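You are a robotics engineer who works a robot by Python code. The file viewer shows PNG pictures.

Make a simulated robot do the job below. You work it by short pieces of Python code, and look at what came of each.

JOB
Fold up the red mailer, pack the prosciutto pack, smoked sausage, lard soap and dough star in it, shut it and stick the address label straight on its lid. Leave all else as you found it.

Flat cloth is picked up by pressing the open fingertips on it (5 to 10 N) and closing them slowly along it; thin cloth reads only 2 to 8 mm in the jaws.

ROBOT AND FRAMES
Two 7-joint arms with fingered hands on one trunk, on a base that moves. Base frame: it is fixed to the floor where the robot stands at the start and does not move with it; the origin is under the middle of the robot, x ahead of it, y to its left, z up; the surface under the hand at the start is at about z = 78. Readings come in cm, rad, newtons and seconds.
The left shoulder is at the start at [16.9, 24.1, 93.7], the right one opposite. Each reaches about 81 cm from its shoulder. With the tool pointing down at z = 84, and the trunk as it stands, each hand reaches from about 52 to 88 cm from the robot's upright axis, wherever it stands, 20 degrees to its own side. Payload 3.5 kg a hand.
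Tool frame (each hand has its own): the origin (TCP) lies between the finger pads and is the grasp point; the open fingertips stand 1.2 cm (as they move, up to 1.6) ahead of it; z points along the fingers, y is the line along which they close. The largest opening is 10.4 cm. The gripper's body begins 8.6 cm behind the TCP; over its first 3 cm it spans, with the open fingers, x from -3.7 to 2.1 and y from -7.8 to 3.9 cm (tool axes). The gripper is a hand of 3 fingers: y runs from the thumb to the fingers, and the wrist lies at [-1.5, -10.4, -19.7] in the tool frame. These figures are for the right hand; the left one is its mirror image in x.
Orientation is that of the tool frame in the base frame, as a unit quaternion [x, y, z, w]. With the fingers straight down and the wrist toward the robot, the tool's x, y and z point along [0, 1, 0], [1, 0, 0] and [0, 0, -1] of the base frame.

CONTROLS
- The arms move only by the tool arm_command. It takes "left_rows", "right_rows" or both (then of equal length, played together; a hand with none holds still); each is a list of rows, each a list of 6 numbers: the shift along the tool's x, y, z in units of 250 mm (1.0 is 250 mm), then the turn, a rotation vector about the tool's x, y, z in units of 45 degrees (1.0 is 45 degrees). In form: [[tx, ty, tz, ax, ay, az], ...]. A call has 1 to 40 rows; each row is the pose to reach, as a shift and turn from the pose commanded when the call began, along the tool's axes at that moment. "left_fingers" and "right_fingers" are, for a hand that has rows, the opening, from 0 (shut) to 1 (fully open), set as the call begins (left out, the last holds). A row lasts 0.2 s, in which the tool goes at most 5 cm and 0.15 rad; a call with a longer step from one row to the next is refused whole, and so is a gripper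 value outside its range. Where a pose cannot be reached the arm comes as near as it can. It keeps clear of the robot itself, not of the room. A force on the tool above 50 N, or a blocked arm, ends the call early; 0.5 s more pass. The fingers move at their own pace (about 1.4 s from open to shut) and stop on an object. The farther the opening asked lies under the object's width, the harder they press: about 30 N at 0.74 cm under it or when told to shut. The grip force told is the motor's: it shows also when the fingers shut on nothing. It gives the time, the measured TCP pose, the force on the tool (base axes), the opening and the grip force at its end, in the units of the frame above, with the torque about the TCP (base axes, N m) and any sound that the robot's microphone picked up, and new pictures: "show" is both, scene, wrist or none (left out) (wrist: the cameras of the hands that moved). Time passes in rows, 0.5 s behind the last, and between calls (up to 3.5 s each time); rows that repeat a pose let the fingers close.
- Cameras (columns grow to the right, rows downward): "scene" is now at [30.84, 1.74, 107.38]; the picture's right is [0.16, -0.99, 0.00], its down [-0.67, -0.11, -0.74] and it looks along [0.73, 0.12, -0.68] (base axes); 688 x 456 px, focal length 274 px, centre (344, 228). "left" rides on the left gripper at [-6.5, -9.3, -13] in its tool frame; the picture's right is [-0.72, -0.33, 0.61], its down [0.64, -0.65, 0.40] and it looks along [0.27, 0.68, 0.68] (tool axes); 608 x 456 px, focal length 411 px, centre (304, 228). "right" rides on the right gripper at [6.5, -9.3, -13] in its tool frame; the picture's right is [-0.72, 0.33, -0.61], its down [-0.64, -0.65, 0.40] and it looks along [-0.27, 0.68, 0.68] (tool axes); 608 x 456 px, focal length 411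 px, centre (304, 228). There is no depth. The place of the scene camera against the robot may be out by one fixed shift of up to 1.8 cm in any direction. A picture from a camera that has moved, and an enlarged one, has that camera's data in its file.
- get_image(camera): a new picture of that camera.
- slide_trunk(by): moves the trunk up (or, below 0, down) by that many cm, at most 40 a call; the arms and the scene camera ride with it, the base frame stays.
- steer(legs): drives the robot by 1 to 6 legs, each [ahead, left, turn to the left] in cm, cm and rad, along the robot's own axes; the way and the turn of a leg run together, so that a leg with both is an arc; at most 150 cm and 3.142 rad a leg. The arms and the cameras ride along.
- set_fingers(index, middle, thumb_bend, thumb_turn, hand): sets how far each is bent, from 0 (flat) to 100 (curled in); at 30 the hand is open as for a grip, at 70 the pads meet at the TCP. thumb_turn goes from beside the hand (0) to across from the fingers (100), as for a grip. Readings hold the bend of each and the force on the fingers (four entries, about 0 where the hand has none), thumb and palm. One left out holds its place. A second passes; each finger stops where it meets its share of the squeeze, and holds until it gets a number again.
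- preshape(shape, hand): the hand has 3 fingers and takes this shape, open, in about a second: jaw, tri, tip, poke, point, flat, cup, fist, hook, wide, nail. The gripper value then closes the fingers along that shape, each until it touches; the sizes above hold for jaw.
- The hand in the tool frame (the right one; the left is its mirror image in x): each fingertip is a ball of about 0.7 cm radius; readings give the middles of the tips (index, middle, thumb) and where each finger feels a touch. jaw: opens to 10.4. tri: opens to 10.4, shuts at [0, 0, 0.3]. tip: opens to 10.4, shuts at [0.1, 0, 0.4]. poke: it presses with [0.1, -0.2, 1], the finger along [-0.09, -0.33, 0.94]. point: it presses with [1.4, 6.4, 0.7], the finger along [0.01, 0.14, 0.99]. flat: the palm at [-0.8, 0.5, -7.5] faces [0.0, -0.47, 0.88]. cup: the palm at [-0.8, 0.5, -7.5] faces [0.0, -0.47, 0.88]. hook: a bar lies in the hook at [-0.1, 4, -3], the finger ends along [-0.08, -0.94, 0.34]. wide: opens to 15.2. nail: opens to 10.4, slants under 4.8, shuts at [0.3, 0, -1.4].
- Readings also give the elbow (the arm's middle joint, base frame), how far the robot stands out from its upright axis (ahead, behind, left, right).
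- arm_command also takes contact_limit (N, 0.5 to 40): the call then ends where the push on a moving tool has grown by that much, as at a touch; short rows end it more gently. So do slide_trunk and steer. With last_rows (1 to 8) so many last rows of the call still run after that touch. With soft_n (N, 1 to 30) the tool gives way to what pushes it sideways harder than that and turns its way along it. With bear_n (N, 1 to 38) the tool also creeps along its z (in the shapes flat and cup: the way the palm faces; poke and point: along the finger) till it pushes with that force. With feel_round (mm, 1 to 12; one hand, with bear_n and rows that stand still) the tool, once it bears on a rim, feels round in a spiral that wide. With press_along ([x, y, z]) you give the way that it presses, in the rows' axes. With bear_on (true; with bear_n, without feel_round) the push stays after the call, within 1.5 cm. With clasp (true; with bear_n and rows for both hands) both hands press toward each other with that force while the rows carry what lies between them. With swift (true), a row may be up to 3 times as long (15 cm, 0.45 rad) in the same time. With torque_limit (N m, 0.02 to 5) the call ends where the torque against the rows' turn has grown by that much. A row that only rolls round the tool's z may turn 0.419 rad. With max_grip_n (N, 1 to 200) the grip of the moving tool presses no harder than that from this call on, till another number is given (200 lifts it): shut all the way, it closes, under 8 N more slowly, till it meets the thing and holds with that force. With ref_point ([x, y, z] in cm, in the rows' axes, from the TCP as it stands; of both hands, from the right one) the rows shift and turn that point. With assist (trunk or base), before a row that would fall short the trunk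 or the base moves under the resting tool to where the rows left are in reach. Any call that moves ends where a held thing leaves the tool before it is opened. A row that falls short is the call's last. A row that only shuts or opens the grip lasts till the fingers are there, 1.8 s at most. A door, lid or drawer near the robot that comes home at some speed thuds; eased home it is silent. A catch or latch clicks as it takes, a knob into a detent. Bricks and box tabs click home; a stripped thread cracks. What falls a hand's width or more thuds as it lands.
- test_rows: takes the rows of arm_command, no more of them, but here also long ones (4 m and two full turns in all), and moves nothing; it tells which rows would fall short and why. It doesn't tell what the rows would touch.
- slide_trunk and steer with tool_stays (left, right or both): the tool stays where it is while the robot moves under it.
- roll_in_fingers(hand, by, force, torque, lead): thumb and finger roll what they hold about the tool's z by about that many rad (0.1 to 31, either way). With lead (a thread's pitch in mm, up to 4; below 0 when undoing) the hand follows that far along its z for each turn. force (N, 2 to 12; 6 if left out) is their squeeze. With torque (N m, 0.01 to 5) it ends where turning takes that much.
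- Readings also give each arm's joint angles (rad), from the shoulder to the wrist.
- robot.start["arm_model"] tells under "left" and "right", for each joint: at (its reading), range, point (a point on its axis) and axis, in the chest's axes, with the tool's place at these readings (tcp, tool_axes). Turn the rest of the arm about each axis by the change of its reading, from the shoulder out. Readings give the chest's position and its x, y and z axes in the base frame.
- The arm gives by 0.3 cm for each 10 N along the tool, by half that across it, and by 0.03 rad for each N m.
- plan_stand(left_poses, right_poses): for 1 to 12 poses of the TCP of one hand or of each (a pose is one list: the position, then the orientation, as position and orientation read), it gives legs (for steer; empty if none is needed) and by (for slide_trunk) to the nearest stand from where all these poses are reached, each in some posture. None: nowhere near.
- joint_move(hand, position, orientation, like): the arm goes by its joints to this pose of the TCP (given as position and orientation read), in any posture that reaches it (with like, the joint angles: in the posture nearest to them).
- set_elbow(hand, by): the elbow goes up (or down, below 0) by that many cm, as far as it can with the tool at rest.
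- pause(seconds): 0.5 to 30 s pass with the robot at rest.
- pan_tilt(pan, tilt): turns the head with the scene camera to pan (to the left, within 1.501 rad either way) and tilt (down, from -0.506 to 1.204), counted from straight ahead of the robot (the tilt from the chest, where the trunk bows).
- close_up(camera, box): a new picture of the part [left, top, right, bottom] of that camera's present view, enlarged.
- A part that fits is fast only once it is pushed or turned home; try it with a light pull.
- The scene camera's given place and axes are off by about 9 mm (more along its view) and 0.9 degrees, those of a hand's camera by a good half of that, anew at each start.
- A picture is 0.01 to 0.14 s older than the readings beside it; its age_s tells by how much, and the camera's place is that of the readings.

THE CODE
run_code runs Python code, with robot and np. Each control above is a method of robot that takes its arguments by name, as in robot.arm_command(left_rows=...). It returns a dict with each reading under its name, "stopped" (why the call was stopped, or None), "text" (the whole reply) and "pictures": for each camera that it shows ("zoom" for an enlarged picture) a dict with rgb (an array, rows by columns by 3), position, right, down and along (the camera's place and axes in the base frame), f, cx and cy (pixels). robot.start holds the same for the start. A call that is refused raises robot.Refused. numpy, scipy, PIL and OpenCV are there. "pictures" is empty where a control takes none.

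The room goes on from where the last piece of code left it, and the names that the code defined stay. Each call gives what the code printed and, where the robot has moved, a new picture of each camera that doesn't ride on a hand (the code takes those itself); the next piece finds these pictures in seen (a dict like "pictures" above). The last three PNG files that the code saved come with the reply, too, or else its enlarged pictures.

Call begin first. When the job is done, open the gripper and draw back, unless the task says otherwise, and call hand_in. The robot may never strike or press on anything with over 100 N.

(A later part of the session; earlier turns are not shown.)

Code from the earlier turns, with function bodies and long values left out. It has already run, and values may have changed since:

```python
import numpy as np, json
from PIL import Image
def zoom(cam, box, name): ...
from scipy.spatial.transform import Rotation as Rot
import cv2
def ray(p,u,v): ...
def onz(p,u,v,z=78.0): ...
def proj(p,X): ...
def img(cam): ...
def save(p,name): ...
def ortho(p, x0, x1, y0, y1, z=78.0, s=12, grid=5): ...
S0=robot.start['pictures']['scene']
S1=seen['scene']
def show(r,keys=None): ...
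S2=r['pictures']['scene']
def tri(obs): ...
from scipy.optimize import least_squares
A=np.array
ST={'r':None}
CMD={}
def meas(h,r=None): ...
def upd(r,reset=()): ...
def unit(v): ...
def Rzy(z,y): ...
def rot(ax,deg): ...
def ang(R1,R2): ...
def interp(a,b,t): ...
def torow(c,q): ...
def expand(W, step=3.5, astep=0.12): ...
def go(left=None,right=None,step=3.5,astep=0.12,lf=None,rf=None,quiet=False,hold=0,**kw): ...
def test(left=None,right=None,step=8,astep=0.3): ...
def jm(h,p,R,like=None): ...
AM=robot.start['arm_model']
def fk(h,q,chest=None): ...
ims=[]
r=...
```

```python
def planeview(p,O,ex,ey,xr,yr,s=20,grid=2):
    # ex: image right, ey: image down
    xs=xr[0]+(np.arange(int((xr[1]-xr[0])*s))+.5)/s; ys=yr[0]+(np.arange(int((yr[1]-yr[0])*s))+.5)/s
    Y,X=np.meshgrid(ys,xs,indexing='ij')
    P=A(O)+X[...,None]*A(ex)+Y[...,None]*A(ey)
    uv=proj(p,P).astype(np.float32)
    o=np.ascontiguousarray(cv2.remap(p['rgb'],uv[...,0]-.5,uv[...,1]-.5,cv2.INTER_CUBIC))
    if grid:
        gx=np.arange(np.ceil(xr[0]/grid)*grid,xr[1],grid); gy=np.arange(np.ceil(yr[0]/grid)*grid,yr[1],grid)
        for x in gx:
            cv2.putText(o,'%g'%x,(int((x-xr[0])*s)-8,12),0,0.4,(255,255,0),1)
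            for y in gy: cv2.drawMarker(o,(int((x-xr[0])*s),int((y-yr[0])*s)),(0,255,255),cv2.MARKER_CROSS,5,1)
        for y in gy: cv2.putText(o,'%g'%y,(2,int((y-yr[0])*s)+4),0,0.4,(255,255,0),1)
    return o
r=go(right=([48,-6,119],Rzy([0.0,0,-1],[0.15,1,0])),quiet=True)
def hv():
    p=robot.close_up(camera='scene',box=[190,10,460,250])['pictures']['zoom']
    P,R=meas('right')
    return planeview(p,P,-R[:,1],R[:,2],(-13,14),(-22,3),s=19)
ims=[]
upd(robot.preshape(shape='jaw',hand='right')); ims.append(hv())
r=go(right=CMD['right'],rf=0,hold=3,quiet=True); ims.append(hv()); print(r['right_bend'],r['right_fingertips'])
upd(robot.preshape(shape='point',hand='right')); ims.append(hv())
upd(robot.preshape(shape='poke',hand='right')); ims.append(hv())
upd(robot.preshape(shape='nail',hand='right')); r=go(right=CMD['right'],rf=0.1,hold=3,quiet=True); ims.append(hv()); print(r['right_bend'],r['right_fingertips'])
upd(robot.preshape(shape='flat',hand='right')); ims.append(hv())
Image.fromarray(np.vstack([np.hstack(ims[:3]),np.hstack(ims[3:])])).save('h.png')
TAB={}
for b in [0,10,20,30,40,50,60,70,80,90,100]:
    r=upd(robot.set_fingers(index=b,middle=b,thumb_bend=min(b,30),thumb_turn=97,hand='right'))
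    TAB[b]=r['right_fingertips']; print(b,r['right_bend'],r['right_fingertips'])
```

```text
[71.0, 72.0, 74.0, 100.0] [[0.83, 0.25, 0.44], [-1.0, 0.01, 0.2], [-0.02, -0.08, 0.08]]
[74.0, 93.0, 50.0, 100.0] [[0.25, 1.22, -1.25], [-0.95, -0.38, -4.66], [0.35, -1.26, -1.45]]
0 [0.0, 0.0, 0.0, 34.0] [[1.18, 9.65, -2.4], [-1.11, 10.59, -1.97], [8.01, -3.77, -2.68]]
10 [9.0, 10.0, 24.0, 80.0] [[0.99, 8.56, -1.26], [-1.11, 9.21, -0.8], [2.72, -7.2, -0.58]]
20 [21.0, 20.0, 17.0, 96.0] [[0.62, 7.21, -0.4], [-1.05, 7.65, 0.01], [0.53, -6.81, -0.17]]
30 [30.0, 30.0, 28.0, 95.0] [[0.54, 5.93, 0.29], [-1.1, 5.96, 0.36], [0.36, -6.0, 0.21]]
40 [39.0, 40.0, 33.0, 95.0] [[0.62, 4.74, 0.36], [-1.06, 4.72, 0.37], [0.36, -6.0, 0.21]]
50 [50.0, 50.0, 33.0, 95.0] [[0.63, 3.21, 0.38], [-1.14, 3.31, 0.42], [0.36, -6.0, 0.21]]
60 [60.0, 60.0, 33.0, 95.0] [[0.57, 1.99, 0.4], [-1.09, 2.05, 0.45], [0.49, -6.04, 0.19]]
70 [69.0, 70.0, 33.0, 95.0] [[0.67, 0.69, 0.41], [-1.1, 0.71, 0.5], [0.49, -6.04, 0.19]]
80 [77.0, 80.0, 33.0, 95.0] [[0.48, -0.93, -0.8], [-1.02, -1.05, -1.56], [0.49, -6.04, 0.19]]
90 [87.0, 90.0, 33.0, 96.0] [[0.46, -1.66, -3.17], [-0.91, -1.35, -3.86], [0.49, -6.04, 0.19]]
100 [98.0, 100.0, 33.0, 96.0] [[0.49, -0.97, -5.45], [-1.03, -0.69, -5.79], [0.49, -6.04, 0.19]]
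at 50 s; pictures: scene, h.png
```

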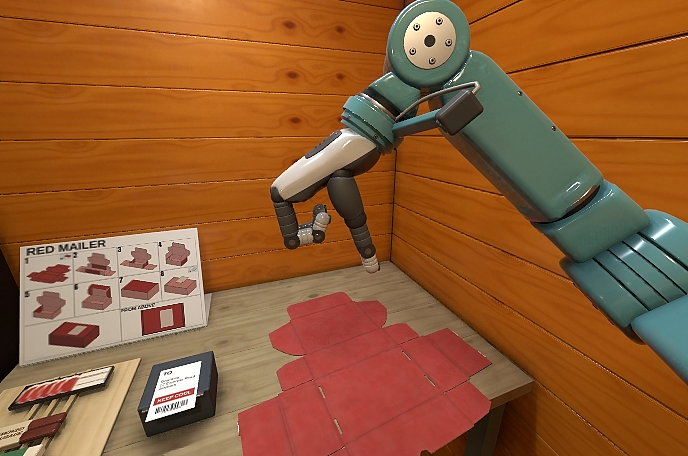

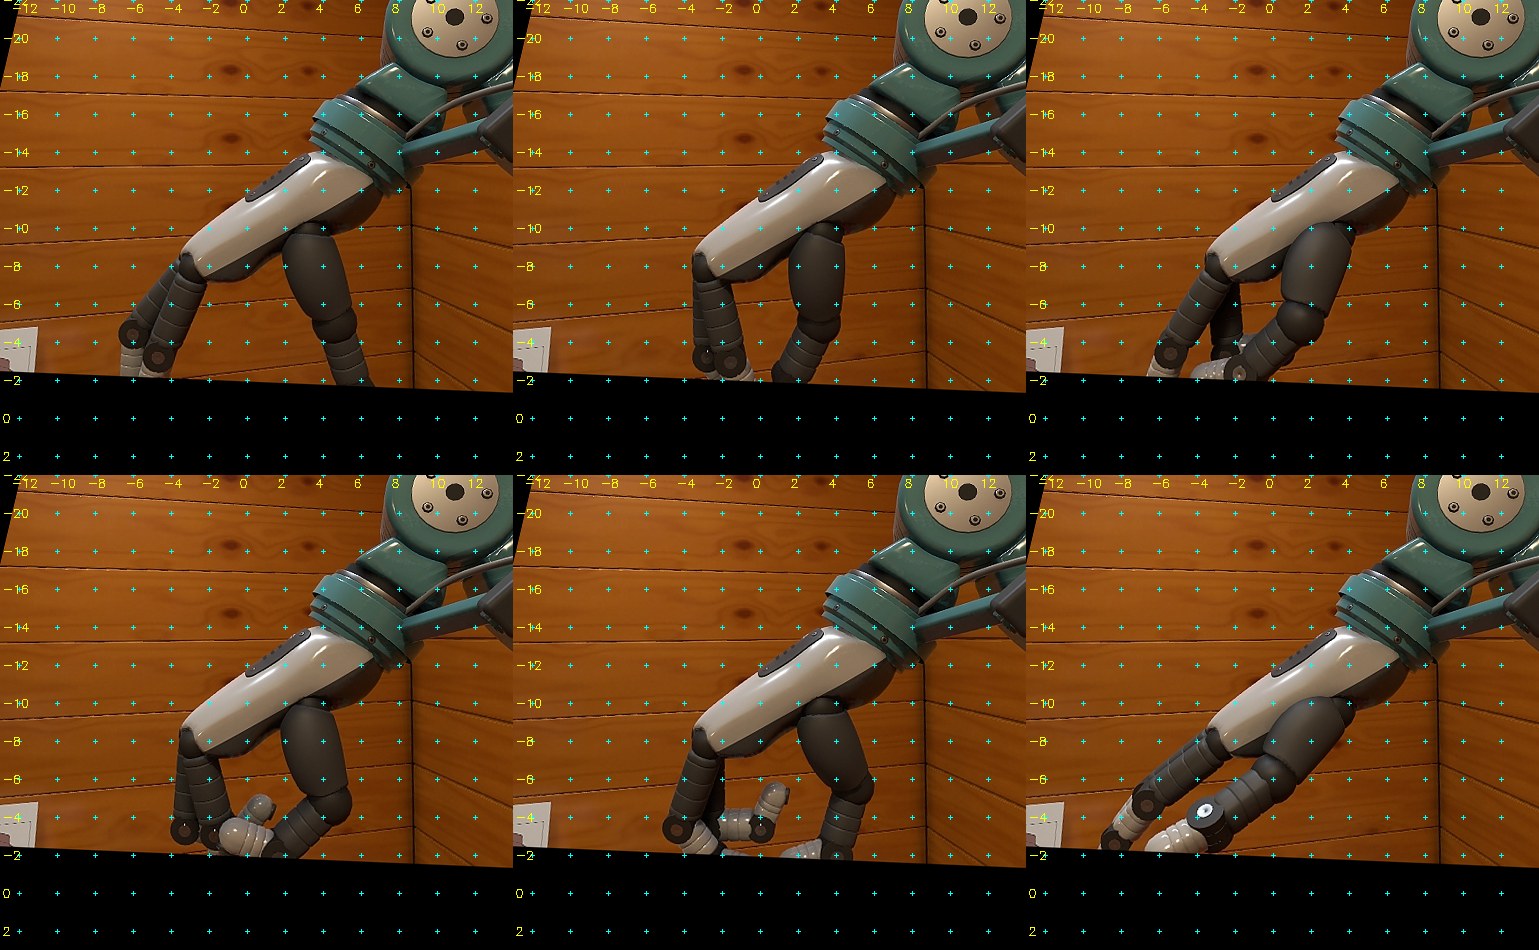

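```python
def hv():
    p=robot.close_up(camera='scene',box=[210,140,430,300])['pictures']['zoom']
    P,R=meas('right')
    return planeview(p,P,-R[:,1],R[:,2],(-12,9),(-13,3),s=24)
ims=[]
upd(robot.preshape(shape='jaw',hand='right')); ims.append(hv())
r=go(right=CMD['right'],rf=0.05,hold=3,quiet=True); ims.append(hv()); print(r['right_bend'],r['right_fingertips'])
upd(robot.preshape(shape='point',hand='right')); ims.append(hv())
upd(robot.preshape(shape='poke',hand='right')); ims.append(hv())
upd(robot.preshape(shape='nail',hand='right')); r=go(right=CMD['right'],rf=0.2,hold=3,quiet=True); ims.append(hv()); print(r['right_bend'],r['right_fingertips'])
upd(robot.preshape(shape='wide',hand='right')); ims.append(hv()); print(ST['r']['right_bend'],ST['r']['right_fingertips'])
Image.fromarray(np.vstack([np.hstack(ims[:3]),np.hstack(ims[3:])])).save('h.png')
```

```text
[68.0, 68.0, 68.0, 100.0] [[0.59, 0.9, 0.38], [-1.14, 0.98, 0.32], [-0.02, -1.01, 0.33]]
[72.0, 93.0, 50.0, 100.0] [[0.17, 1.65, -1.3], [-0.94, -0.33, -4.66], [0.24, -1.72, -1.48]]
[17.0, 18.0, 0.0, 100.0] [[0.5, 7.9, -1.32], [-1.15, 8.0, -1.16], [-0.11, -8.18, -1.34]]
at 62 s; pictures: scene, h.png
```

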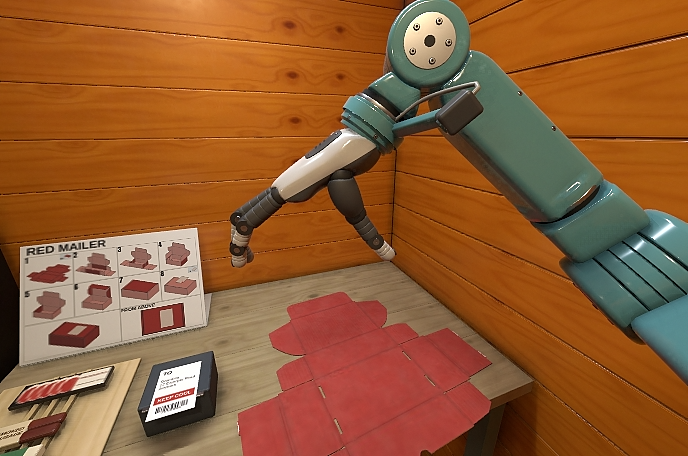

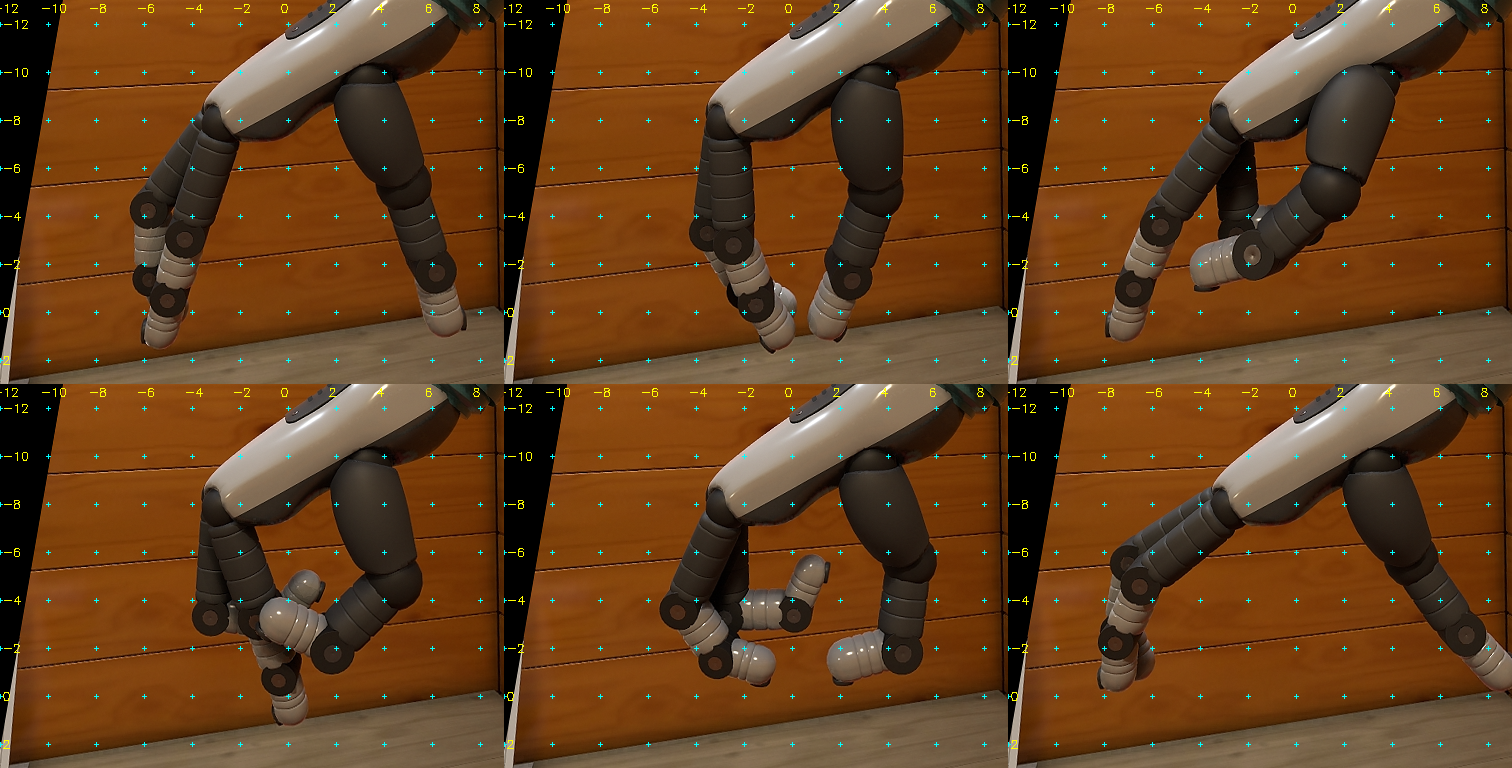

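```python
upd(robot.preshape(shape='jaw',hand='right'))
def yawR(deg,tilt=0):
    # tool down, fingers' side (y) heading deg; tilt>0 leans z toward the fingers' side (hand flatter)
    y=A([np.cos(np.radians(deg)),np.sin(np.radians(deg)),0]); z=A([0,0,-1.])
    t=np.radians(tilt)
    return Rzy(z*np.cos(t)+y*np.sin(t), y*np.cos(t)-z*np.sin(t))
r=go(left=([42,26,104],yawR(-30,15)),right=([44,-18,104],yawR(30,15)))
print(r['left_joint angles'],r['right_joint angles'],r['stands out'])
upd(robot.pan_tilt(pan=-0.15,tilt=0.85))
r=robot.steer(legs=[[8,-14,0.087]]); upd(r,['left','right']); show(r); print(r['robot x, y, heading'],r['stands out'])
```

```text
L p=[ 42.03  26.11 103.76] F=[ 1.1 -0.1 -0.9] w=10.36 ff=[0. 0. 0. 0. 0. 0.] elb=[ 10.58  54.29 114.11]
R p=[ 43.79 -18.01 104.15] F=[ 0.4  1.4 -0.7] w=9.82 ff=[0. 0. 0. 0. 0. 0.] elb=[ 21.51 -51.54 111.22]
left joints allow a turn about the tool's z of: [3.665, 0.0]
right joints allow a turn about the tool's z of: [0.0, -3.84]
[-0.485, 1.534, 0.962, 2.471, 1.424, -0.944, 0.457] [1.407, 1.201, -0.894, 2.494, 1.157, -1.206, 0.778] [51.0, 24.0, 60.9, 58.1]
STOPPED: stopped in leg 1: the robot was blocked (the scanner: something stands in an arm's way); the commanded pose is now the measured one
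L p=[ 44.11  22.46 103.85] F=[ 0.7 -0.2 -0.2] w=10.36 ff=[0.  0.  0.1 0.  0.1 0. ] elb=[ 11.94  49.8  114.04]
R p=[ 47.44 -21.6  104.13] F=[0.6 0.5 0. ] w=9.82 ff=[0.  0.1 0.  0.  0.1 0. ] elb=[ 25.85 -55.68 111.33]
stops so far: 1
stopped in leg 1: the robot was blocked (the scanner: something stands in an arm's way); the commanded pose is now the measured one
[2.7, -4.81, 0.032] [51.0, 24.0, 60.8, 58.1]
at 70 s; pictures: scene
```

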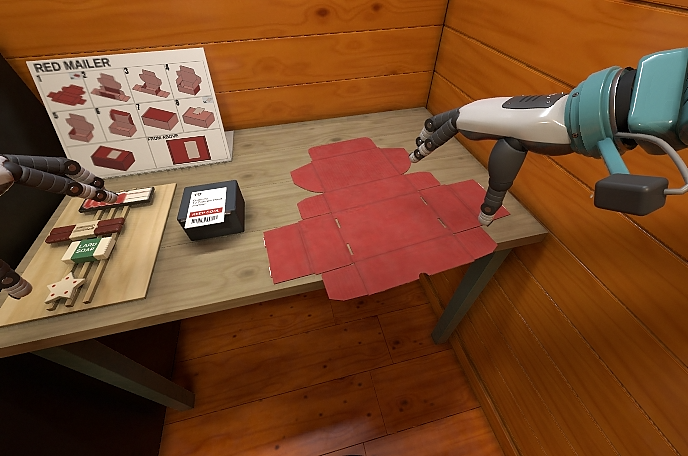

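```python
r=robot.steer(legs=[[0,6,0]]); upd(r,['left','right']); show(r); print(r['robot x, y, heading'],r['stands out'])
def wallgap(p): # distance to the right wall
    n=A([-np.sin(np.radians(7.3)),np.cos(np.radians(7.3))]); return (A(p)[...,:2]-A([58,-59]))@n
def ik(h,p,R,q0,elb=None,chest=None,w=0.02):
    rg=A(AM[h]['range']); lo=rg[:,0]+0.01; hi=rg[:,1]-0.01
    q0=np.clip(A(q0,float),lo+1e-4,hi-1e-4)
    def f(q):
        P,Rr,pts=fk(h,q,chest)
        e=np.r_[P-p,20*Rot.from_matrix(R.T@Rr).as_rotvec()]
        return np.r_[e,(q-q0)*0.02] if elb is None else np.r_[e,w*(pts[3]-elb)]
    s=least_squares(f,q0,bounds=(lo,hi),max_nfev=60)
    P,Rr,pts=fk(h,s.x,chest)
    return s.x,np.linalg.norm(P-p),ang(R,Rr),pts
p=img('scene')
pz=robot.close_up(camera='scene',box=[420,180,688,400])['pictures']['zoom']; save(pz,'a.png')
print(r['chest position'],r['chest axes'])
```

```text
L p=[ 43.91  28.37 103.76] F=[0.5 0.  0. ] w=10.36 ff=[0.1 0.1 0.1 0.  0.1 0. ] elb=[ 11.9   55.48 114.23]
R p=[ 47.28 -15.49 104.24] F=[-0.2 -0.3 -0.4] w=9.82 ff=[0.1 0.1 0.  0.1 0.  0. ] elb=[ 25.65 -49.68 111.4 ]
stops so far: 1
[2.76, 0.97, 0.032] [51.0, 24.0, 60.8, 58.1]
[9.36, 1.24, 114.5] [[0.9829, 0.0309, -0.1814], [-0.0314, 0.9995, 0.0004], [0.1813, 0.0053, 0.9834]]
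at 71 s; pictures: scene, a.png
```

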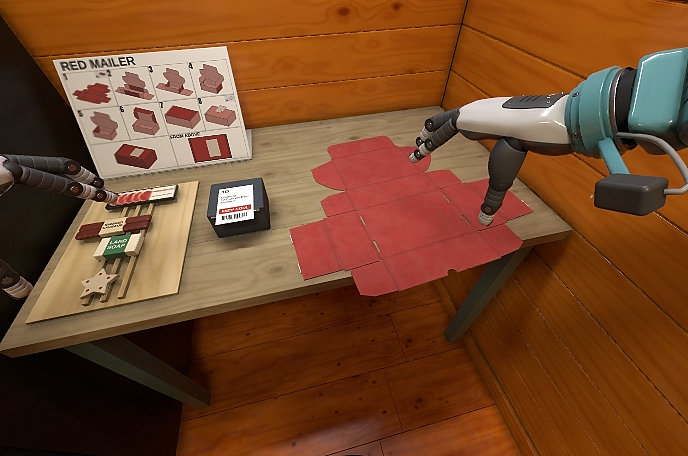

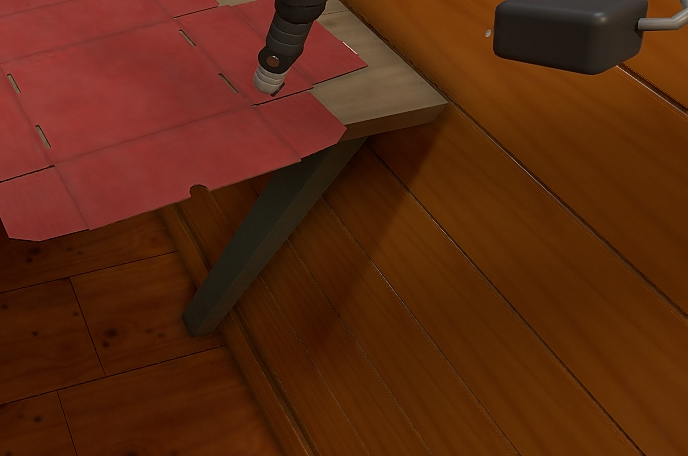

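```python
def pred(h,W,step=4,astep=0.15,q=None,verbose=True):
    P=expand({h:list(W)},step,astep)[h]; q=A(ST['r'][h+'_joint angles']) if q is None else q
    worst=[0,0,99]
    for (p,R) in P:
        q,e,ea,pts=ik(h,p,R,q); worst=[max(worst[0],e),max(worst[1],ea),min(worst[2],wallgap(pts[3:]).min())]
    if verbose: print(h,'err %.2f %.3f wall %.1f'%tuple(worst),'q',q,'elb',pts[3],'wrist',pts[5])
    return q
W=[([41,8,95],yawR(-55,35)),([40,3,80],yawR(-55,40))]
pred('left',W); test(left=W)
r=go(left=W)
p=img('left'); save(p,'l.png'); L1=p
print(p['position'],p['along'])
```

```text
left err 6.17 0.183 wall 80.5 q [-1.14  2.56  0.44  2.31 -0.99 -0.78  2.44] elb [ 35.73  41.8  117.93] wrist [32.89 24.51 96.11]
left hand would fall short: row 1, 2, 3, 4, 5 (row 1: joint 4 at its end (1 is at the shoulder); short by 5.0 cm and 0.14 rad; another posture of the arm reaches the last pose; with assist the robot looks for a place from which the rows are in reach)
left fingertips at the last pose, as now bent (base frame): [[42.2, -1.1, 83.7], [43.6, -0.3, 83.6], [37.5, 6.6, 76.2]]
OFF left 32.86 cm 0.582 rad
L p=[ 43.62  26.24 102.95] F=[ 0.5  0.7 -0.8] w=10.36 ff=[0.  0.  0.  0.  0.1 0. ] elb=[ 11.99  55.45 114.32]
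R p=[ 47.27 -15.57 104.17] F=[ 0.6 -1.  -0.2] w=9.82 ff=[0.  0.  0.1 0.  0.1 0. ] elb=[ 25.65 -49.68 111.4 ]
left hand out of reach, approached as far as the arm can: row 1 (row 1: joint 4 at its end (1 is at the shoulder); short by 0.8 cm and 0.017 rad)
left joints allow a turn about the tool's z of: [3.84, 0.0]
stops so far: 1
[ 29.62  27.11 112.8 ] [ 0.86 -0.21 -0.46]
at 72 s; pictures: scene, l.png
```

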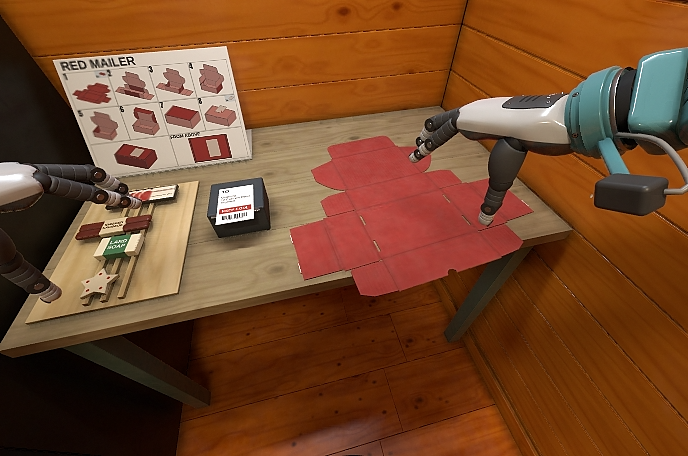

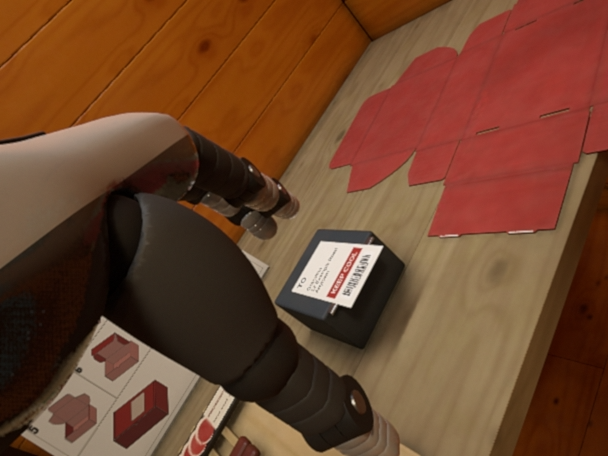

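```python
r=robot.slide_trunk(by=12,tool_stays='both'); upd(r,['left','right']); show(r); print(r['chest position'],r['chest axes'],r['left_joint angles'],r['right_joint angles'])
class Short(Exception): pass
def check(left=None,right=None):
    W={}
    if left is not None: W['left']=list(left) if isinstance(left,list) else [left]
    if right is not None: W['right']=list(right) if isinstance(right,list) else [right]
    st,ast=5,0.2
    while True:
        P=expand({h:list(W[h]) for h in W},st,ast); n=len(list(P.values())[0])
        if n<=40: break
        if st>60:
            idx=np.linspace(0,n-1,40).round().astype(int); P={h:[P[h][i] for i in idx] for h in P}; break
        st*=1.5; ast*=1.5
    r=robot.test_rows(**{h+'_rows':[torow(CMD[h],q) for q in P[h]] for h in P})
    return 'fall short' not in r['text'], r['text']
def mv(left=None,right=None,**kw):
    ok,t=check(left,right)
    if not ok: raise Short(t)
    return go(left,right,**kw)
W=[([41,8,95],yawR(-55,35)),([40,3,80],yawR(-55,40))]
pred('left',W); print(check(left=W))
```

```text
L p=[ 43.63  26.27 102.91] F=[-0.5  0.8 -0.2] w=10.36 ff=[0.1 0.1 0.1 0.  0.  0. ] elb=[ 12.74  55.   127.66]
R p=[ 47.24 -15.56 104.09] F=[-0.5  0.4 -0.2] w=9.82 ff=[0.  0.  0.  0.1 0.  0.1] elb=[ 21.4  -49.01 119.08]
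stops so far: 1
[5.78, 1.11, 126.28] [[0.9958, 0.0313, -0.0863], [-0.0314, 0.9995, 0.0], [0.0862, 0.0027, 0.9963]] [-0.939, 1.724, 0.681, 2.372, 0.67, -0.466, 0.88] [1.035, 1.176, -1.112, 2.374, 0.721, -0.93, 0.792]
left err 16.31 0.337 wall 83.4 q [-1.14  2.56  0.34  2.2  -1.08 -0.59  2.61] elb [ 31.58  41.88 132.17] wrist [ 32.81  27.35 108.29]
(False, 'left hand would fall short: row 5, 6, 7, 8, 9 (row 5: joint 1, 2 at its end (1 is at the shoulder); short by 3.8 cm and 0.105 rad; another posture of the arm reaches the last pose; with assist the robot looks for a place from which the rows are in reach)\nleft fingertips at the last pose, as now bent (base frame): [[42.1, -1.2, 83.6], [43.5, -0.4, 83.6], [37.4, 6.5, 76.1]]')
at 75 s; pictures: scene
```

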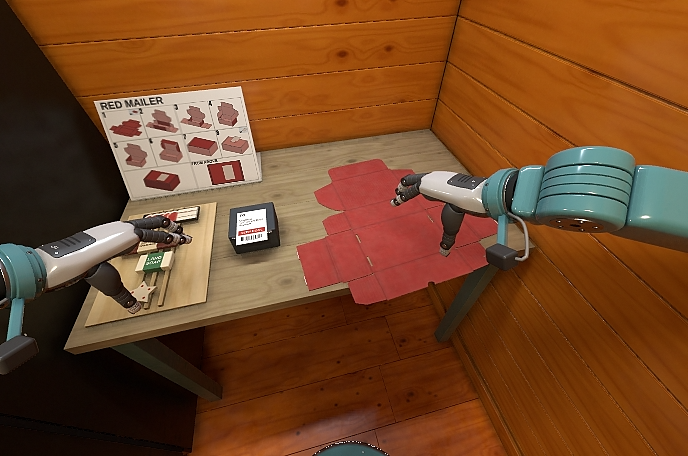

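```python
rng=np.random.default_rng(0)
def postures(h,p,R,n=25,elb=None,chest=None):
    rg=A(AM[h]['range']); sols=[]
    cp,cR=chest or (A(ST['r']['chest position']),A(ST['r']['chest axes']).T)
    if elb is None: elb=cp+cR@A([15,(38 if h=='left' else -38),-22])
    for i in range(n):
        q,e,ea,pts=ik(h,A(p,float),R,rng.uniform(rg[:,0],rg[:,1]),elb=elb,chest=chest,w=0.01)
        if e<0.1 and ea<0.01 and not any(np.abs(q-s[0]).max()<0.15 for s in sols): sols.append((q,pts))
    sols.sort(key=lambda s:np.linalg.norm(s[1][3]-elb))
    return sols
for h,(p,R) in CMD.items():
    for q,pts in postures(h,p,R): 
        rg=A(AM[h]['range']); print(h,q,pts[3],'margin %.2f'%np.minimum(q-rg[:,0],rg[:,1]-q).min())
```

```text
left [ 0.15  0.46  0.2   2.37 -2.23  1.49  2.96] [11.03 39.29 99.57] margin 0.04
left [ 0.15  0.46  0.2   2.37  0.91 -1.49 -0.18] [11.02 39.29 99.57] margin 0.14
left [ 0.09  0.97 -0.02  2.37 -2.15  1.05 -2.99] [  9.15  50.07 108.91] margin 0.01
left [-1.14  1.69  0.9   2.37  0.73 -0.5   0.8 ] [ 12.28  55.05 126.43] margin 0.01
left [-0.78  1.76  0.5   2.37  0.61 -0.44  0.97] [ 13.12  54.77 128.79] margin 0.14
left [ 2.19 -0.39  2.45  2.37 -0.89 -1.55 -2.62] [ 33.04  16.22 138.76] margin 0.01
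right [ 0.36  0.54 -0.17  2.37 -2.44  1.48 -2.99] [ 18.72 -37.61 101.68] margin 0.01
right [ 0.38  0.64 -0.24  2.37  0.72 -1.4   0.24] [ 18.91 -40.1  103.45] margin 0.14
right [ 0.47  0.84 -0.4   2.37  0.75 -1.25  0.41] [ 19.51 -44.29 107.72] margin 0.14
right [ 0.33  0.19  0.02  2.37 -2.57  1.7   2.99] [ 18.62 -28.32  98.07] margin 0.01
right [ 0.61  1.   -0.6   2.37  0.76 -1.12  0.56] [ 20.24 -46.98 112.  ] margin 0.14
right [ 0.85  1.12 -0.9   2.37 -2.4   1.   -2.43] [ 21.06 -48.71 116.47] margin 0.14
right [-1.14  2.    0.95  2.37  0.54 -0.69  1.24] [ 23.85 -48.78 129.48] margin 0.01
at 75 s; pictures: none, as the robot has not moved
```

```python
r=upd(robot.set_elbow(hand='right',by=-15),['right']); show(r); print(r['right_joint angles'])
r=upd(robot.set_elbow(hand='left',by=-24),['left']); show(r); print(r['left_joint angles'])
```

```text
L p=[ 43.64  26.28 102.94] F=[-0.3 -0.5 -0.2] w=10.36 ff=[0.1 0.  0.1 0.1 0.1 0.1] elb=[ 12.95  55.09 127.81]
R p=[ 47.23 -15.56 104.13] F=[-0.3  0.2  0. ] w=9.82 ff=[0.  0.  0.  0.  0.1 0.1] elb=[ 18.52 -40.53 104.26]
stops so far: 1
[0.379, 0.67, -0.25, 2.37, 0.73, -1.374, 0.251]
L p=[ 43.63  26.26 102.97] F=[0.4 0.5 0.3] w=10.36 ff=[0.1 0.  0.1 0.  0.  0. ] elb=[ 12.72  55.02 127.37]
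R p=[ 47.11 -15.49 104.21] F=[0.9 0.  0.1] w=9.82 ff=[0. 0. 0. 0. 0. 0.] elb=[ 18.79 -40.86 103.89]
left hand out of reach, approached as far as the arm can: row 1
stops so far: 1
[-0.946, 1.719, 0.695, 2.374, 0.682, -0.471, 0.869]
at 77 s; pictures: scene
```

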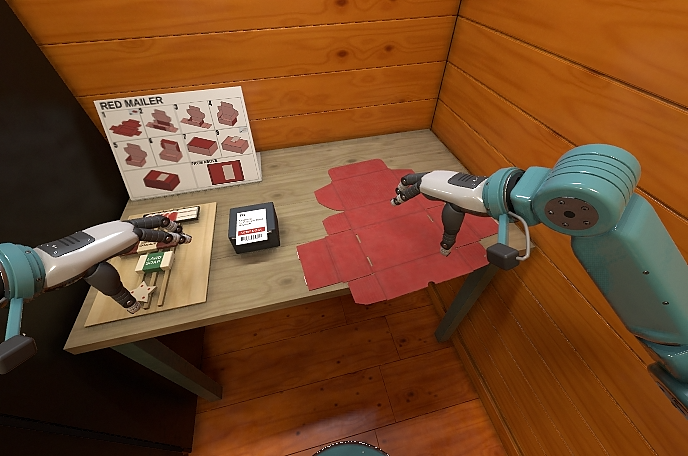

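```python
r=jm('left',[45,22,103],yawR(-30,15),like=[0.25,0.6,0.25,2.3,0.8,-1.4,-0.1]); print(r['left_joint angles'])
W=[([41,8,95],yawR(-55,35)),([40,3,80],yawR(-55,40))]
pred('left',W); print(check(left=W))
```

```text
L p=[ 45.02  22.17 103.05] F=[ 0.5 -0.2  0.2] w=10.36 ff=[0.1 0.1 0.  0.1 0.  0. ] elb=[ 13.97  46.86 106.67]
R p=[ 47.13 -15.5  104.18] F=[-0.7  0.3  0.6] w=9.82 ff=[0.  0.1 0.  0.  0.  0. ] elb=[ 19.16 -40.62 104.25]
stops so far: 1
[0.314, 0.82, -0.251, 2.375, 0.803, -1.232, 0.265]
left err 0.00 0.000 wall 78.1 q [ 0.02  0.38 -0.64  1.62  1.82 -0.36 -1.64] elb [ 7.04 34.95 97.59] wrist [29.37 20.8  88.39]
(True, 'every row is in reach\nleft fingertips at the last pose, as now bent (base frame): [[42.0, -1.4, 83.6], [43.5, -0.5, 83.5], [37.4, 6.3, 76.1]]')
at 80 s; pictures: scene
```

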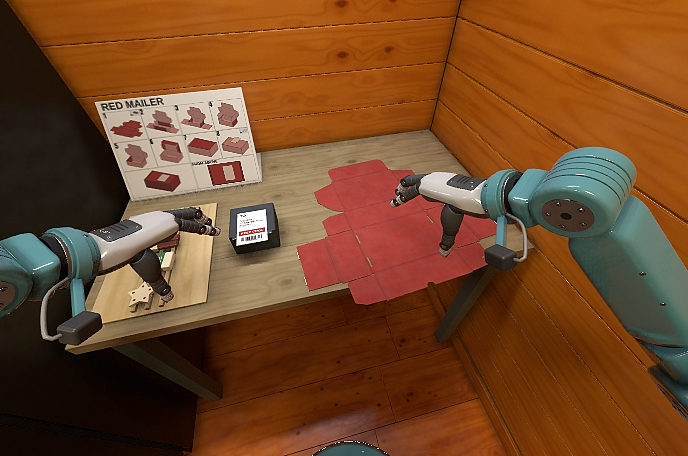

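```python
r=mv(left=W)
def upright(p,yaw=None,pitch=None,f=500,size=(900,500),target=None):
    # re-project picture into a level virtual camera
    a=A(p['along']) if target is None else unit(A(target)-A(p['position']))
    rt=unit(np.cross(a,[0,0,1])); dn=np.cross(a,rt)
    U,V=np.meshgrid(np.arange(size[0])+.5-size[0]/2,np.arange(size[1])+.5-size[1]/2)
    X=A(p['position'])+a*f+U[...,None]*rt+V[...,None]*dn
    uv=proj(p,X).astype(np.float32)
    o=cv2.remap(p['rgb'],uv[...,0]-.5,uv[...,1]-.5,cv2.INTER_CUBIC)
    return dict(rgb=o,position=A(p['position']),along=a,right=rt,down=dn,f=f,cx=size[0]/2,cy=size[1]/2)
def look(cam,target,half,name=None,size=(900,600)):
    # enlarged, levelled view around a 3D point; half = half width in cm
    p=img(cam); d=np.linalg.norm(A(target)-A(p['position'])); c=proj(p,target)
    hp=p['f']*half/((A(target)-A(p['position']))@A(p['along']))*(1.0 if cam=='scene' else 1.1)
    H,Wd=p['rgb'].shape[:2]; asp=H/Wd if cam=='scene' else 0.9
    box=[max(0,c[0]-hp),max(0,c[1]-hp*asp),min(Wd,c[0]+hp),min(H,c[1]+hp*asp)]
    z=robot.close_up(camera=cam,box=[int(b) for b in box])['pictures']['zoom']
    u=z if cam=='scene' else upright(z,f=size[0]/2*d/half,size=size,target=target)
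    if name: save(u,name)
    return u
p=img('left'); save(p,'l.png'); print(p['position'],p['along'])
U1=look('left',[60,0,78],12,'a.png')
U2=look('left',[66,-24,78],16,'b.png')
```

```text
L p=[40.07  2.48 79.84] F=[-1.2  0.7  0.6] w=10.36 ff=[0.  0.  0.  0.1 0.  0. ] elb=[ 17.63  41.35 103.22]
R p=[ 47.13 -15.48 104.2 ] F=[ 0.1 -0.1 -0.7] w=9.82 ff=[0.  0.1 0.  0.  0.  0. ] elb=[ 19.16 -40.62 104.25]
left joints allow a turn about the tool's z of: [4.538, -0.349]
stops so far: 1
[25.95 11.68 83.82] [ 0.77 -0.64 -0.08]
at 83 s; pictures: scene, l.png, a.png, b.png
```

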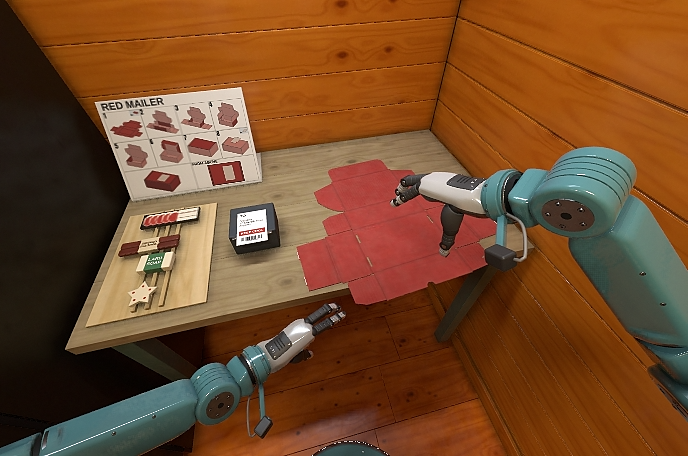

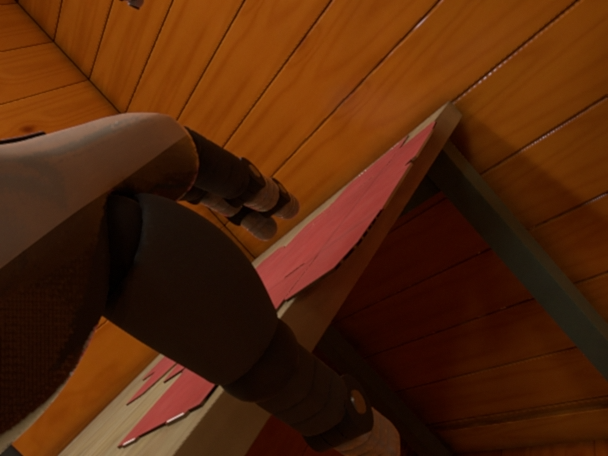

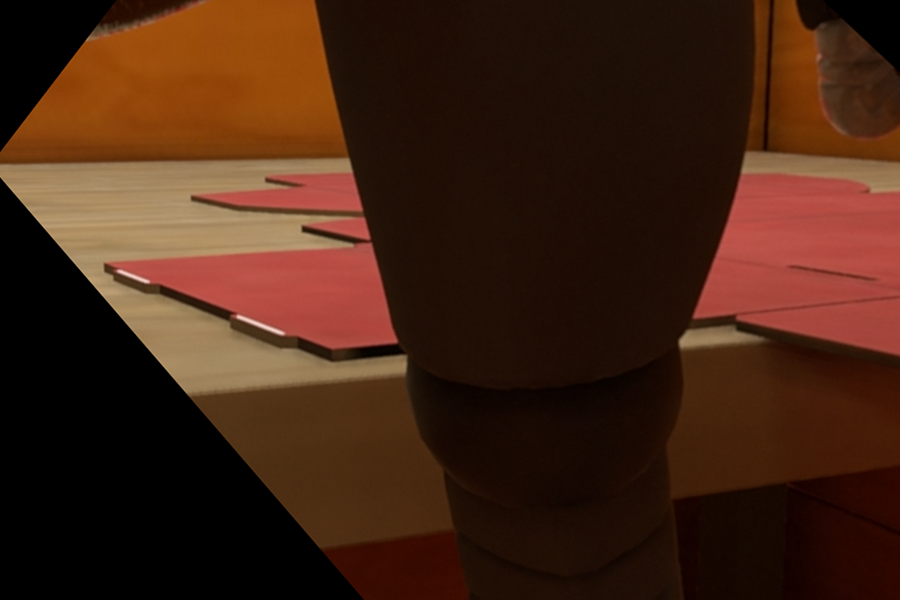

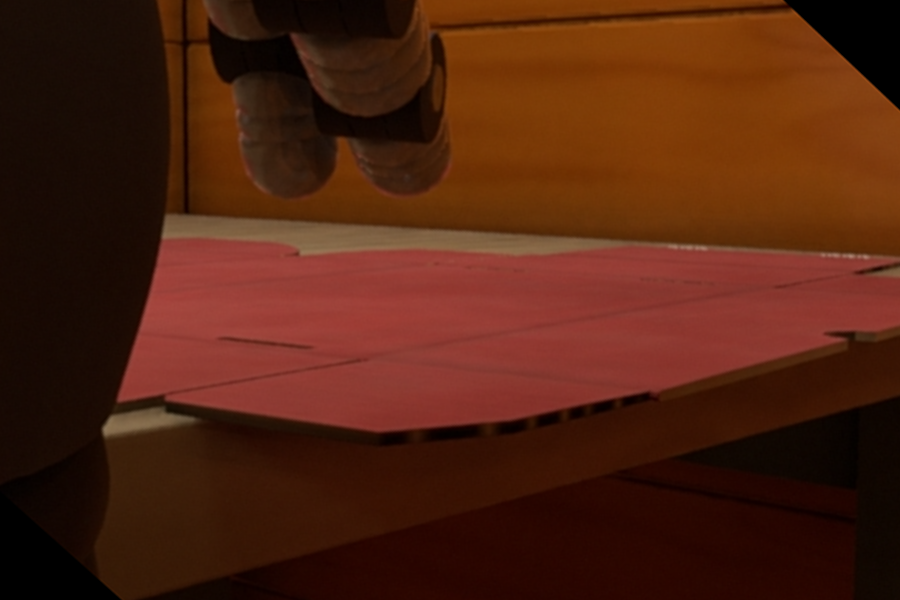

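```python
def o2px(p,x,y,z=78): return proj(p,[x,y,z])
def oxy(c,r,x1=115,y1=15,s=12): return (x1-r/s,y1-c/s)
def t3(U,uv,c1,c2):
    a=o2px(S1,*oxy(*c1)); b=o2px(S2,*oxy(*c2))
    X,res=tri([(U,*uv),(S1,*a),(S2,*b)]); return X,res
print('side outer front',t3(U1,(333,348),(112,753),(119,760)))
print('side outer back',t3(U1,(104,263),(76,580),(82,589)))
print('back ear',t3(U1,(302,226),(171,474),(177,486)))
print('dust',t3(U1,(191,196),(148,312),(153,320)))
print('slot near end',t3(U2,(310,346),(318,689),(320,697)))
print('slot far end',t3(U2,(222,338),(309,650),(313,658)))
print('base corner',t3(U2,(368,358),(318,716),(321,723)))
print('ear corner',t3(U2,(165,396),(231,739),(236,746)))
print('front wall corner',t3(U2,(655,395),(341,812),(343,817)))
```

```text
side outer front (array([51.49,  5.25, 78.65]), [array([ 4.3, -1.1]), array([2. , 1.3]), array([-1.4, -0.8])])
side outer back (array([65.57,  8.29, 78.64]), [array([6.8, 0.3]), array([0.7, 1. ]), array([-1.2, -0.6])])
back ear (array([74.24,  0.54, 78.56]), [array([6.2, 0.2]), array([0.9, 1. ]), array([-1.4, -0.7])])
dust (array([87.77,  2.5 , 78.55]), [array([6.1, 1.5]), array([0.3, 0.2]), array([-1.1, -0.3])])
slot near end (array([ 56.96, -11.41,  78.41]), [array([7.7, 1.6]), array([0.6, 1. ]), array([-1.2, -1.1])])
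slot far end (array([ 60.18, -10.78,  78.38]), [array([5.2, 0.7]), array([1.3, 0.9]), array([-1.3, -0.8])])
base corner (array([ 54.81, -11.5 ,  78.35]), [array([5.1, 1.1]), array([1.1, 0.9]), array([-1.2, -0.9])])
ear corner (array([52.74, -4.42, 78.52]), [array([ 2.3, -0.7]), array([1.8, 1.1]), array([-1.2, -0.8])])
front wall corner (array([ 47.13, -13.4 ,  78.15]), [array([8.9, 3.1]), array([0.7, 0.6]), array([-1.1, -1.1])])
at 83 s; pictures: none, as the robot has not moved
```

```python
CAL=[]
def grab(cam):
    p=img(cam); p=dict(p); p['cam']=cam; CAL.append(p); return p
for p in [S0,S1,S2]:
    p=dict(p); p['cam']='scene'; CAL.append(p)
mv(left=[([41,8,95],yawR(-55,35))],quiet=True)
for pos,yw,tl in [([55,8,98],-20,0),([56,3,97],-60,-10),([60,10,102],-90,0),([52,10,94],-35,20)]:
    try: mv(left=(pos,yawR(yw,tl)),quiet=True); robot.pause(seconds=0.5); grab('left')
    except Short as e: print(pos,e)
mv(left=([45,28,103],yawR(-30,15)),quiet=True)
for pos,yw,tl in [([52,-22,98],10,0),([56,-18,97],55,-10),([58,-12,100],90,0),([52,-18,94],30,20)]:
    try: r=mv(right=(pos,yawR(yw,tl)),quiet=True); robot.pause(seconds=0.5); grab('right'); print(r['right_elbow'])
    except Short as e: print(pos,e)
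r=mv(right=([42,-32,103],yawR(10,10)))
for pan,tilt in [(0.3,0.8),(-0.6,0.7),(-0.2,1.0),(-0.25,0.75)]:
    upd(robot.pan_tilt(pan=pan,tilt=tilt)); robot.pause(seconds=0.5); grab('scene')
ims=[ortho(p,40,115,-60,40,s=3.6,grid=0) for p in CAL]
while len(ims)%4: ims.append(ims[0]*0)
Image.fromarray(np.vstack([np.hstack(ims[i:i+4]) for i in range(0,len(ims),4)])).save('a.png')
```

```text
[21.28, -39.2, 104.29]
[29.38, -36.08, 109.08]
[33.77, -30.83, 112.0]
[13.33, -36.53, 99.75]
L p=[ 44.83  27.87 102.77] F=[0.1 0.9 0.5] w=10.36 ff=[0.1 0.  0.  0.1 0.1 0.1] elb=[ 10.48  47.29 105.55]
R p=[ 41.97 -31.87 103.13] F=[0.4 0.1 0.4] w=9.82 ff=[0.1 0.  0.1 0.  0.  0. ] elb=[  7.44 -43.5  103.98]
right joints allow a turn about the tool's z of: [0.175, -3.84]
stops so far: 1
at 114 s; pictures: scene, a.png
```

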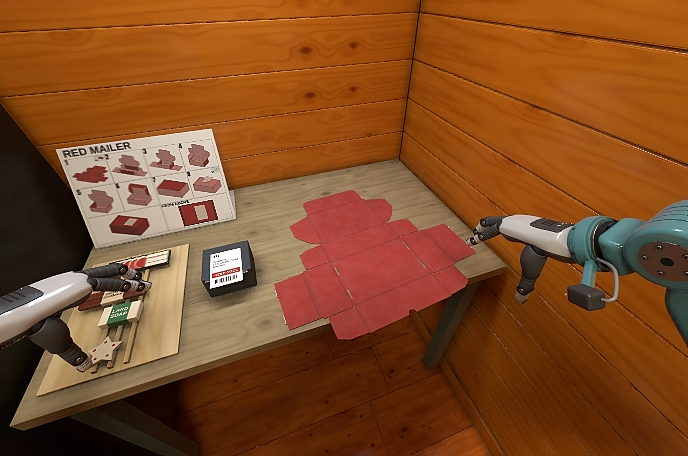

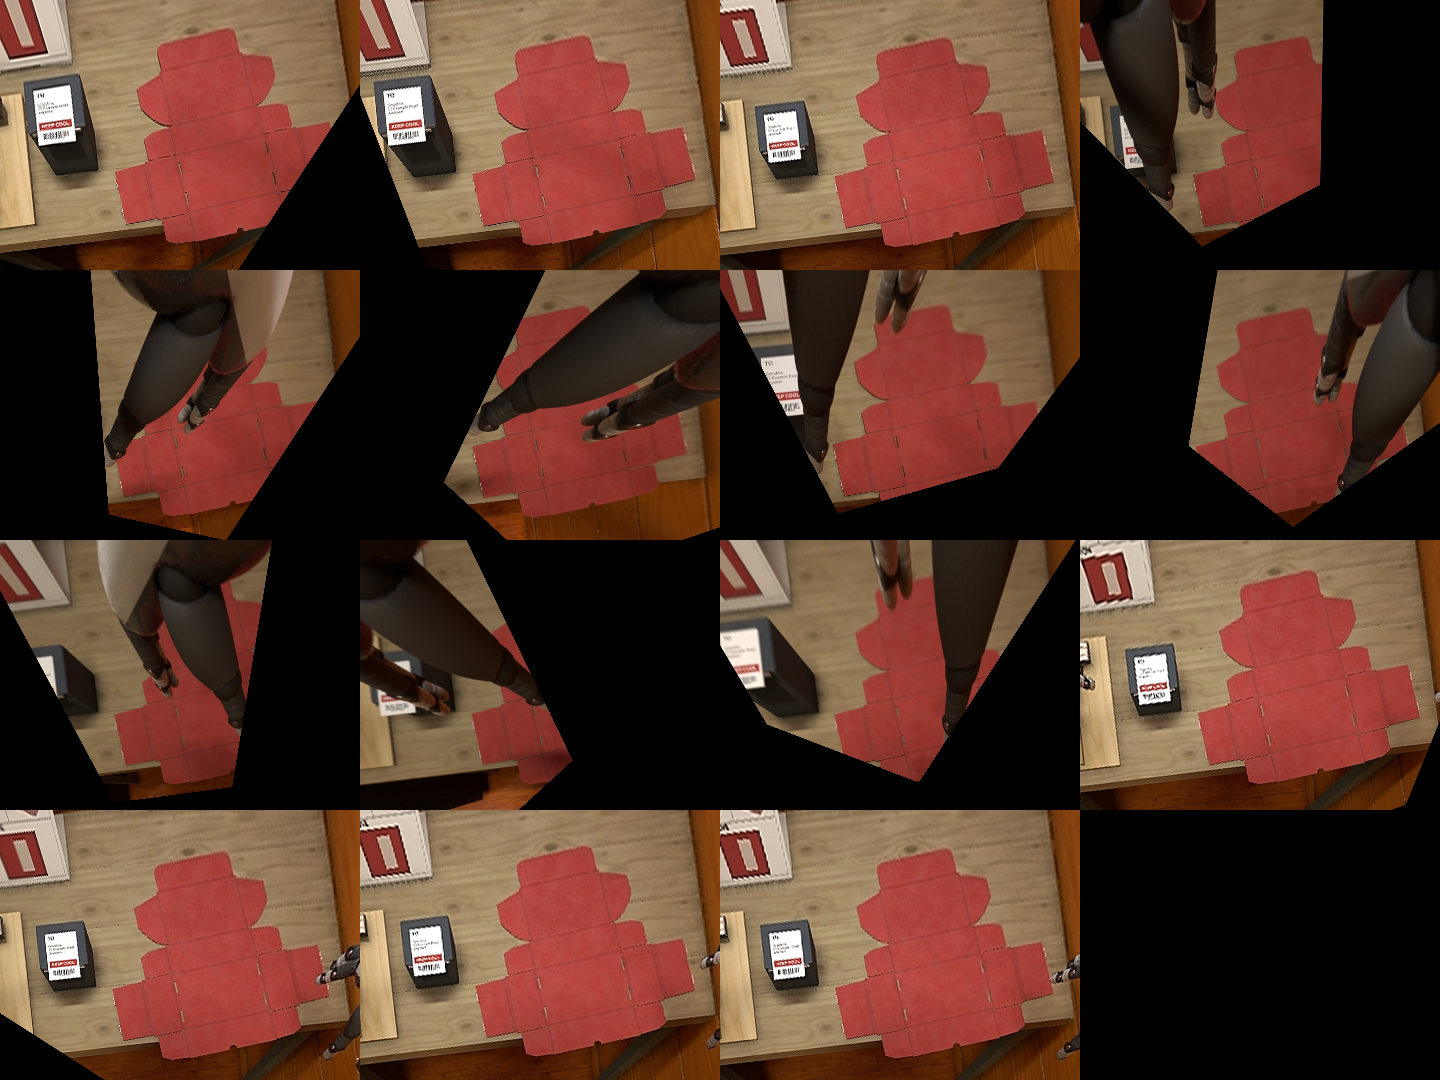

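```python
s=12
def feat(o):
    o=o.astype(np.float32)+3; t=o.sum(-1)
    a=o[...,0]/t; a=np.clip((a-0.40)/(0.53-0.40),0,1)
    l=np.log(t); l=l-cv2.GaussianBlur(l,(0,0),12)
    return np.stack([cv2.GaussianBlur(a,(0,0),1.2),cv2.GaussianBlur(l,(0,0),1.2)*1.5],-1).astype(np.float32)
OR=[feat(ortho(p,35,115,-65,15,z=78.3,s=s,grid=0)) for p in CAL]
pts0=[(119,760),(82,589),(177,486),(153,320),(318,678),(294,580),(236,746),(254,817),(488,778),(716,714),(811,604),(772,436),(637,375),(586,220),(573,518),(595,614),(232,268),(490,210),(228,178),(460,130),(262,440),(540,382),(187,553),(700,640),(345,817)]
obs=[]; hw=22; sr=26
ref=OR[2]
for j,(c,r_) in enumerate(pts0):
    c=int(c); r_=int(r_)+2
    T=ref[r_-hw:r_+hw+1,c-hw:c+hw+1]
    for i,F in enumerate(OR):
        Sx=F[r_-hw-sr:r_+hw+sr+1,c-hw-sr:c+hw+sr+1]
        M=cv2.matchTemplate(Sx,T,cv2.TM_CCOEFF_NORMED); k=np.unravel_index(M.argmax(),M.shape)
        if M.max()<0.82 or min(k)==0 or max(k)==2*sr: continue
        def sub(a,b,c_): return 0.5*(a-c_)/(a-2*b+c_)
        dr=k[0]-sr+sub(M[k[0]-1,k[1]],M[k],M[k[0]+1,k[1]]); dc=k[1]-sr+sub(M[k[0],k[1]-1],M[k],M[k[0],k[1]+1])
        X=[115-(r_+dr+.5)/s,15-(c+dc+.5)/s,78.3]
        uv=proj(CAL[i],X); H,Wd=CAL[i]['rgb'].shape[:2]
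        if 15<uv[0]<Wd-15 and 15<uv[1]<H-15: obs.append((i,j,uv))
print(len(obs),np.bincount([o[0] for o in obs]))
cams=['scene','left','right']
def corr(p,cam,par):
    Rc=np.stack([p['right'],p['down'],p['along']],1).astype(float)
    u,_,vt=np.linalg.svd(Rc); Rc=u@vt
    q=dict(p); pos=A(p['position'])+Rc@par[:3]
    if cam=='scene' and len(par)>6: pos=pos+par[6:9]
    Rn=Rc@Rot.from_rotvec(par[3:6]).as_matrix()
    q.update(position=pos,right=Rn[:,0],down=Rn[:,1],along=Rn[:,2]); return q
def unpack(x): return {'scene':np.r_[x[0:6],x[18:21]],'left':x[6:12],'right':x[12:18]}, x[21:].reshape(-1,3)
X0=A([[115-(r_+2.5)/s,15-(c+.5)/s,78.3] for c,r_ in pts0])
def res(x):
    par,X=unpack(x); C=[corr(p,p['cam'],par[p['cam']]) for p in CAL]
    e=np.concatenate([proj(C[i],X[j])-uv for i,j,uv in obs])
    sg=np.r_[[.6]*3,[.012]*3,[.35]*3,[.007]*3,[.35]*3,[.007]*3,[.6]*3]
    return np.r_[e/0.8,x[:21]/sg*0.7,(X[:,2]-X[:,2].mean())/0.3]
x0=np.r_[np.zeros(21),X0.ravel()]
sol=least_squares(res,x0,loss='soft_l1')
PAR,XB=unpack(sol.x); np.set_printoptions(precision=3); print(PAR); np.set_printoptions(precision=2)
e=res(sol.x)[:2*len(obs)].reshape(-1,2)*0.8
for i in range(len(CAL)): 
    m=A([o[0]==i for o in obs]); print(i,CAL[i]['cam'],m.sum(),e[m].mean(0),np.sqrt((e[m]**2).mean()).round(2))
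print(XB)
```

```text
227 [15 24 25  8  8  9 11  9  8  6  6 24 25 25 24]
{'scene': array([-0.888,  0.357,  1.27 ,  0.014, -0.013,  0.004, -0.913, -0.618,  0.013]), 'left': array([ 0.085,  0.28 , -0.248,  0.   , -0.006, -0.004]), 'right': array([ 0.037, -0.153, -0.682,  0.009, -0.006,  0.005])}
0 scene 15 [0.14 0.02] 0.3
1 scene 24 [-0.   -0.02] 0.21
2 scene 25 [-0.05  0.  ] 0.12
3 left 8 [-0.7   0.27] 0.58
4 left 8 [ 1.26 -0.02] 1.05
5 left 9 [-0.6  -0.16] 0.92
6 left 11 [ 0.18 -0.08] 0.32
7 right 9 [ 0.37 -0.44] 0.6
8 right 8 [-0.03 -0.27] 0.38
9 right 6 [-0.16  1.03] 0.97
10 right 6 [-0.38  0.27] 0.4
11 scene 24 [-0.05 -0.02] 0.16
12 scene 25 [ 0.06 -0.  ] 0.15
13 scene 25 [-0.09  0.06] 0.17
14 scene 24 [ 0.06 -0.05] 0.14
[[ 51.91   5.76  78.13]
 [ 66.06   8.87  78.34]
 [ 74.88   1.12  78.18]
 [ 88.94   3.17  78.27]
 [ 58.62 -10.68  78.18]
 [ 67.    -8.73  78.08]
 [ 53.12  -3.89  78.08]
 [ 47.08  -5.47  78.27]
 [ 50.43 -24.66  78.14]
 [ 55.73 -43.36  78.16]
 [ 64.86 -51.14  78.15]
 [ 78.92 -48.09  78.18]
 [ 84.21 -37.05  78.14]
 [ 97.37 -32.83  78.17]
 [ 72.35 -31.81  78.05]
 [ 64.15 -33.56  78.08]
 [ 93.49  -3.41  78.17]
 [ 98.28 -24.9   78.14]
 [101.03  -3.02  78.25]
 [105.54 -22.46  78.05]
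 [ 78.78  -5.99  78.19]
 [ 83.83 -29.08  78.05]
 [ 69.2    0.23  78.17]
 [ 61.9  -42.07  78.13]
 [ 47.19 -12.95  78.16]]
at 114 s; pictures: none, as the robot has not moved
```

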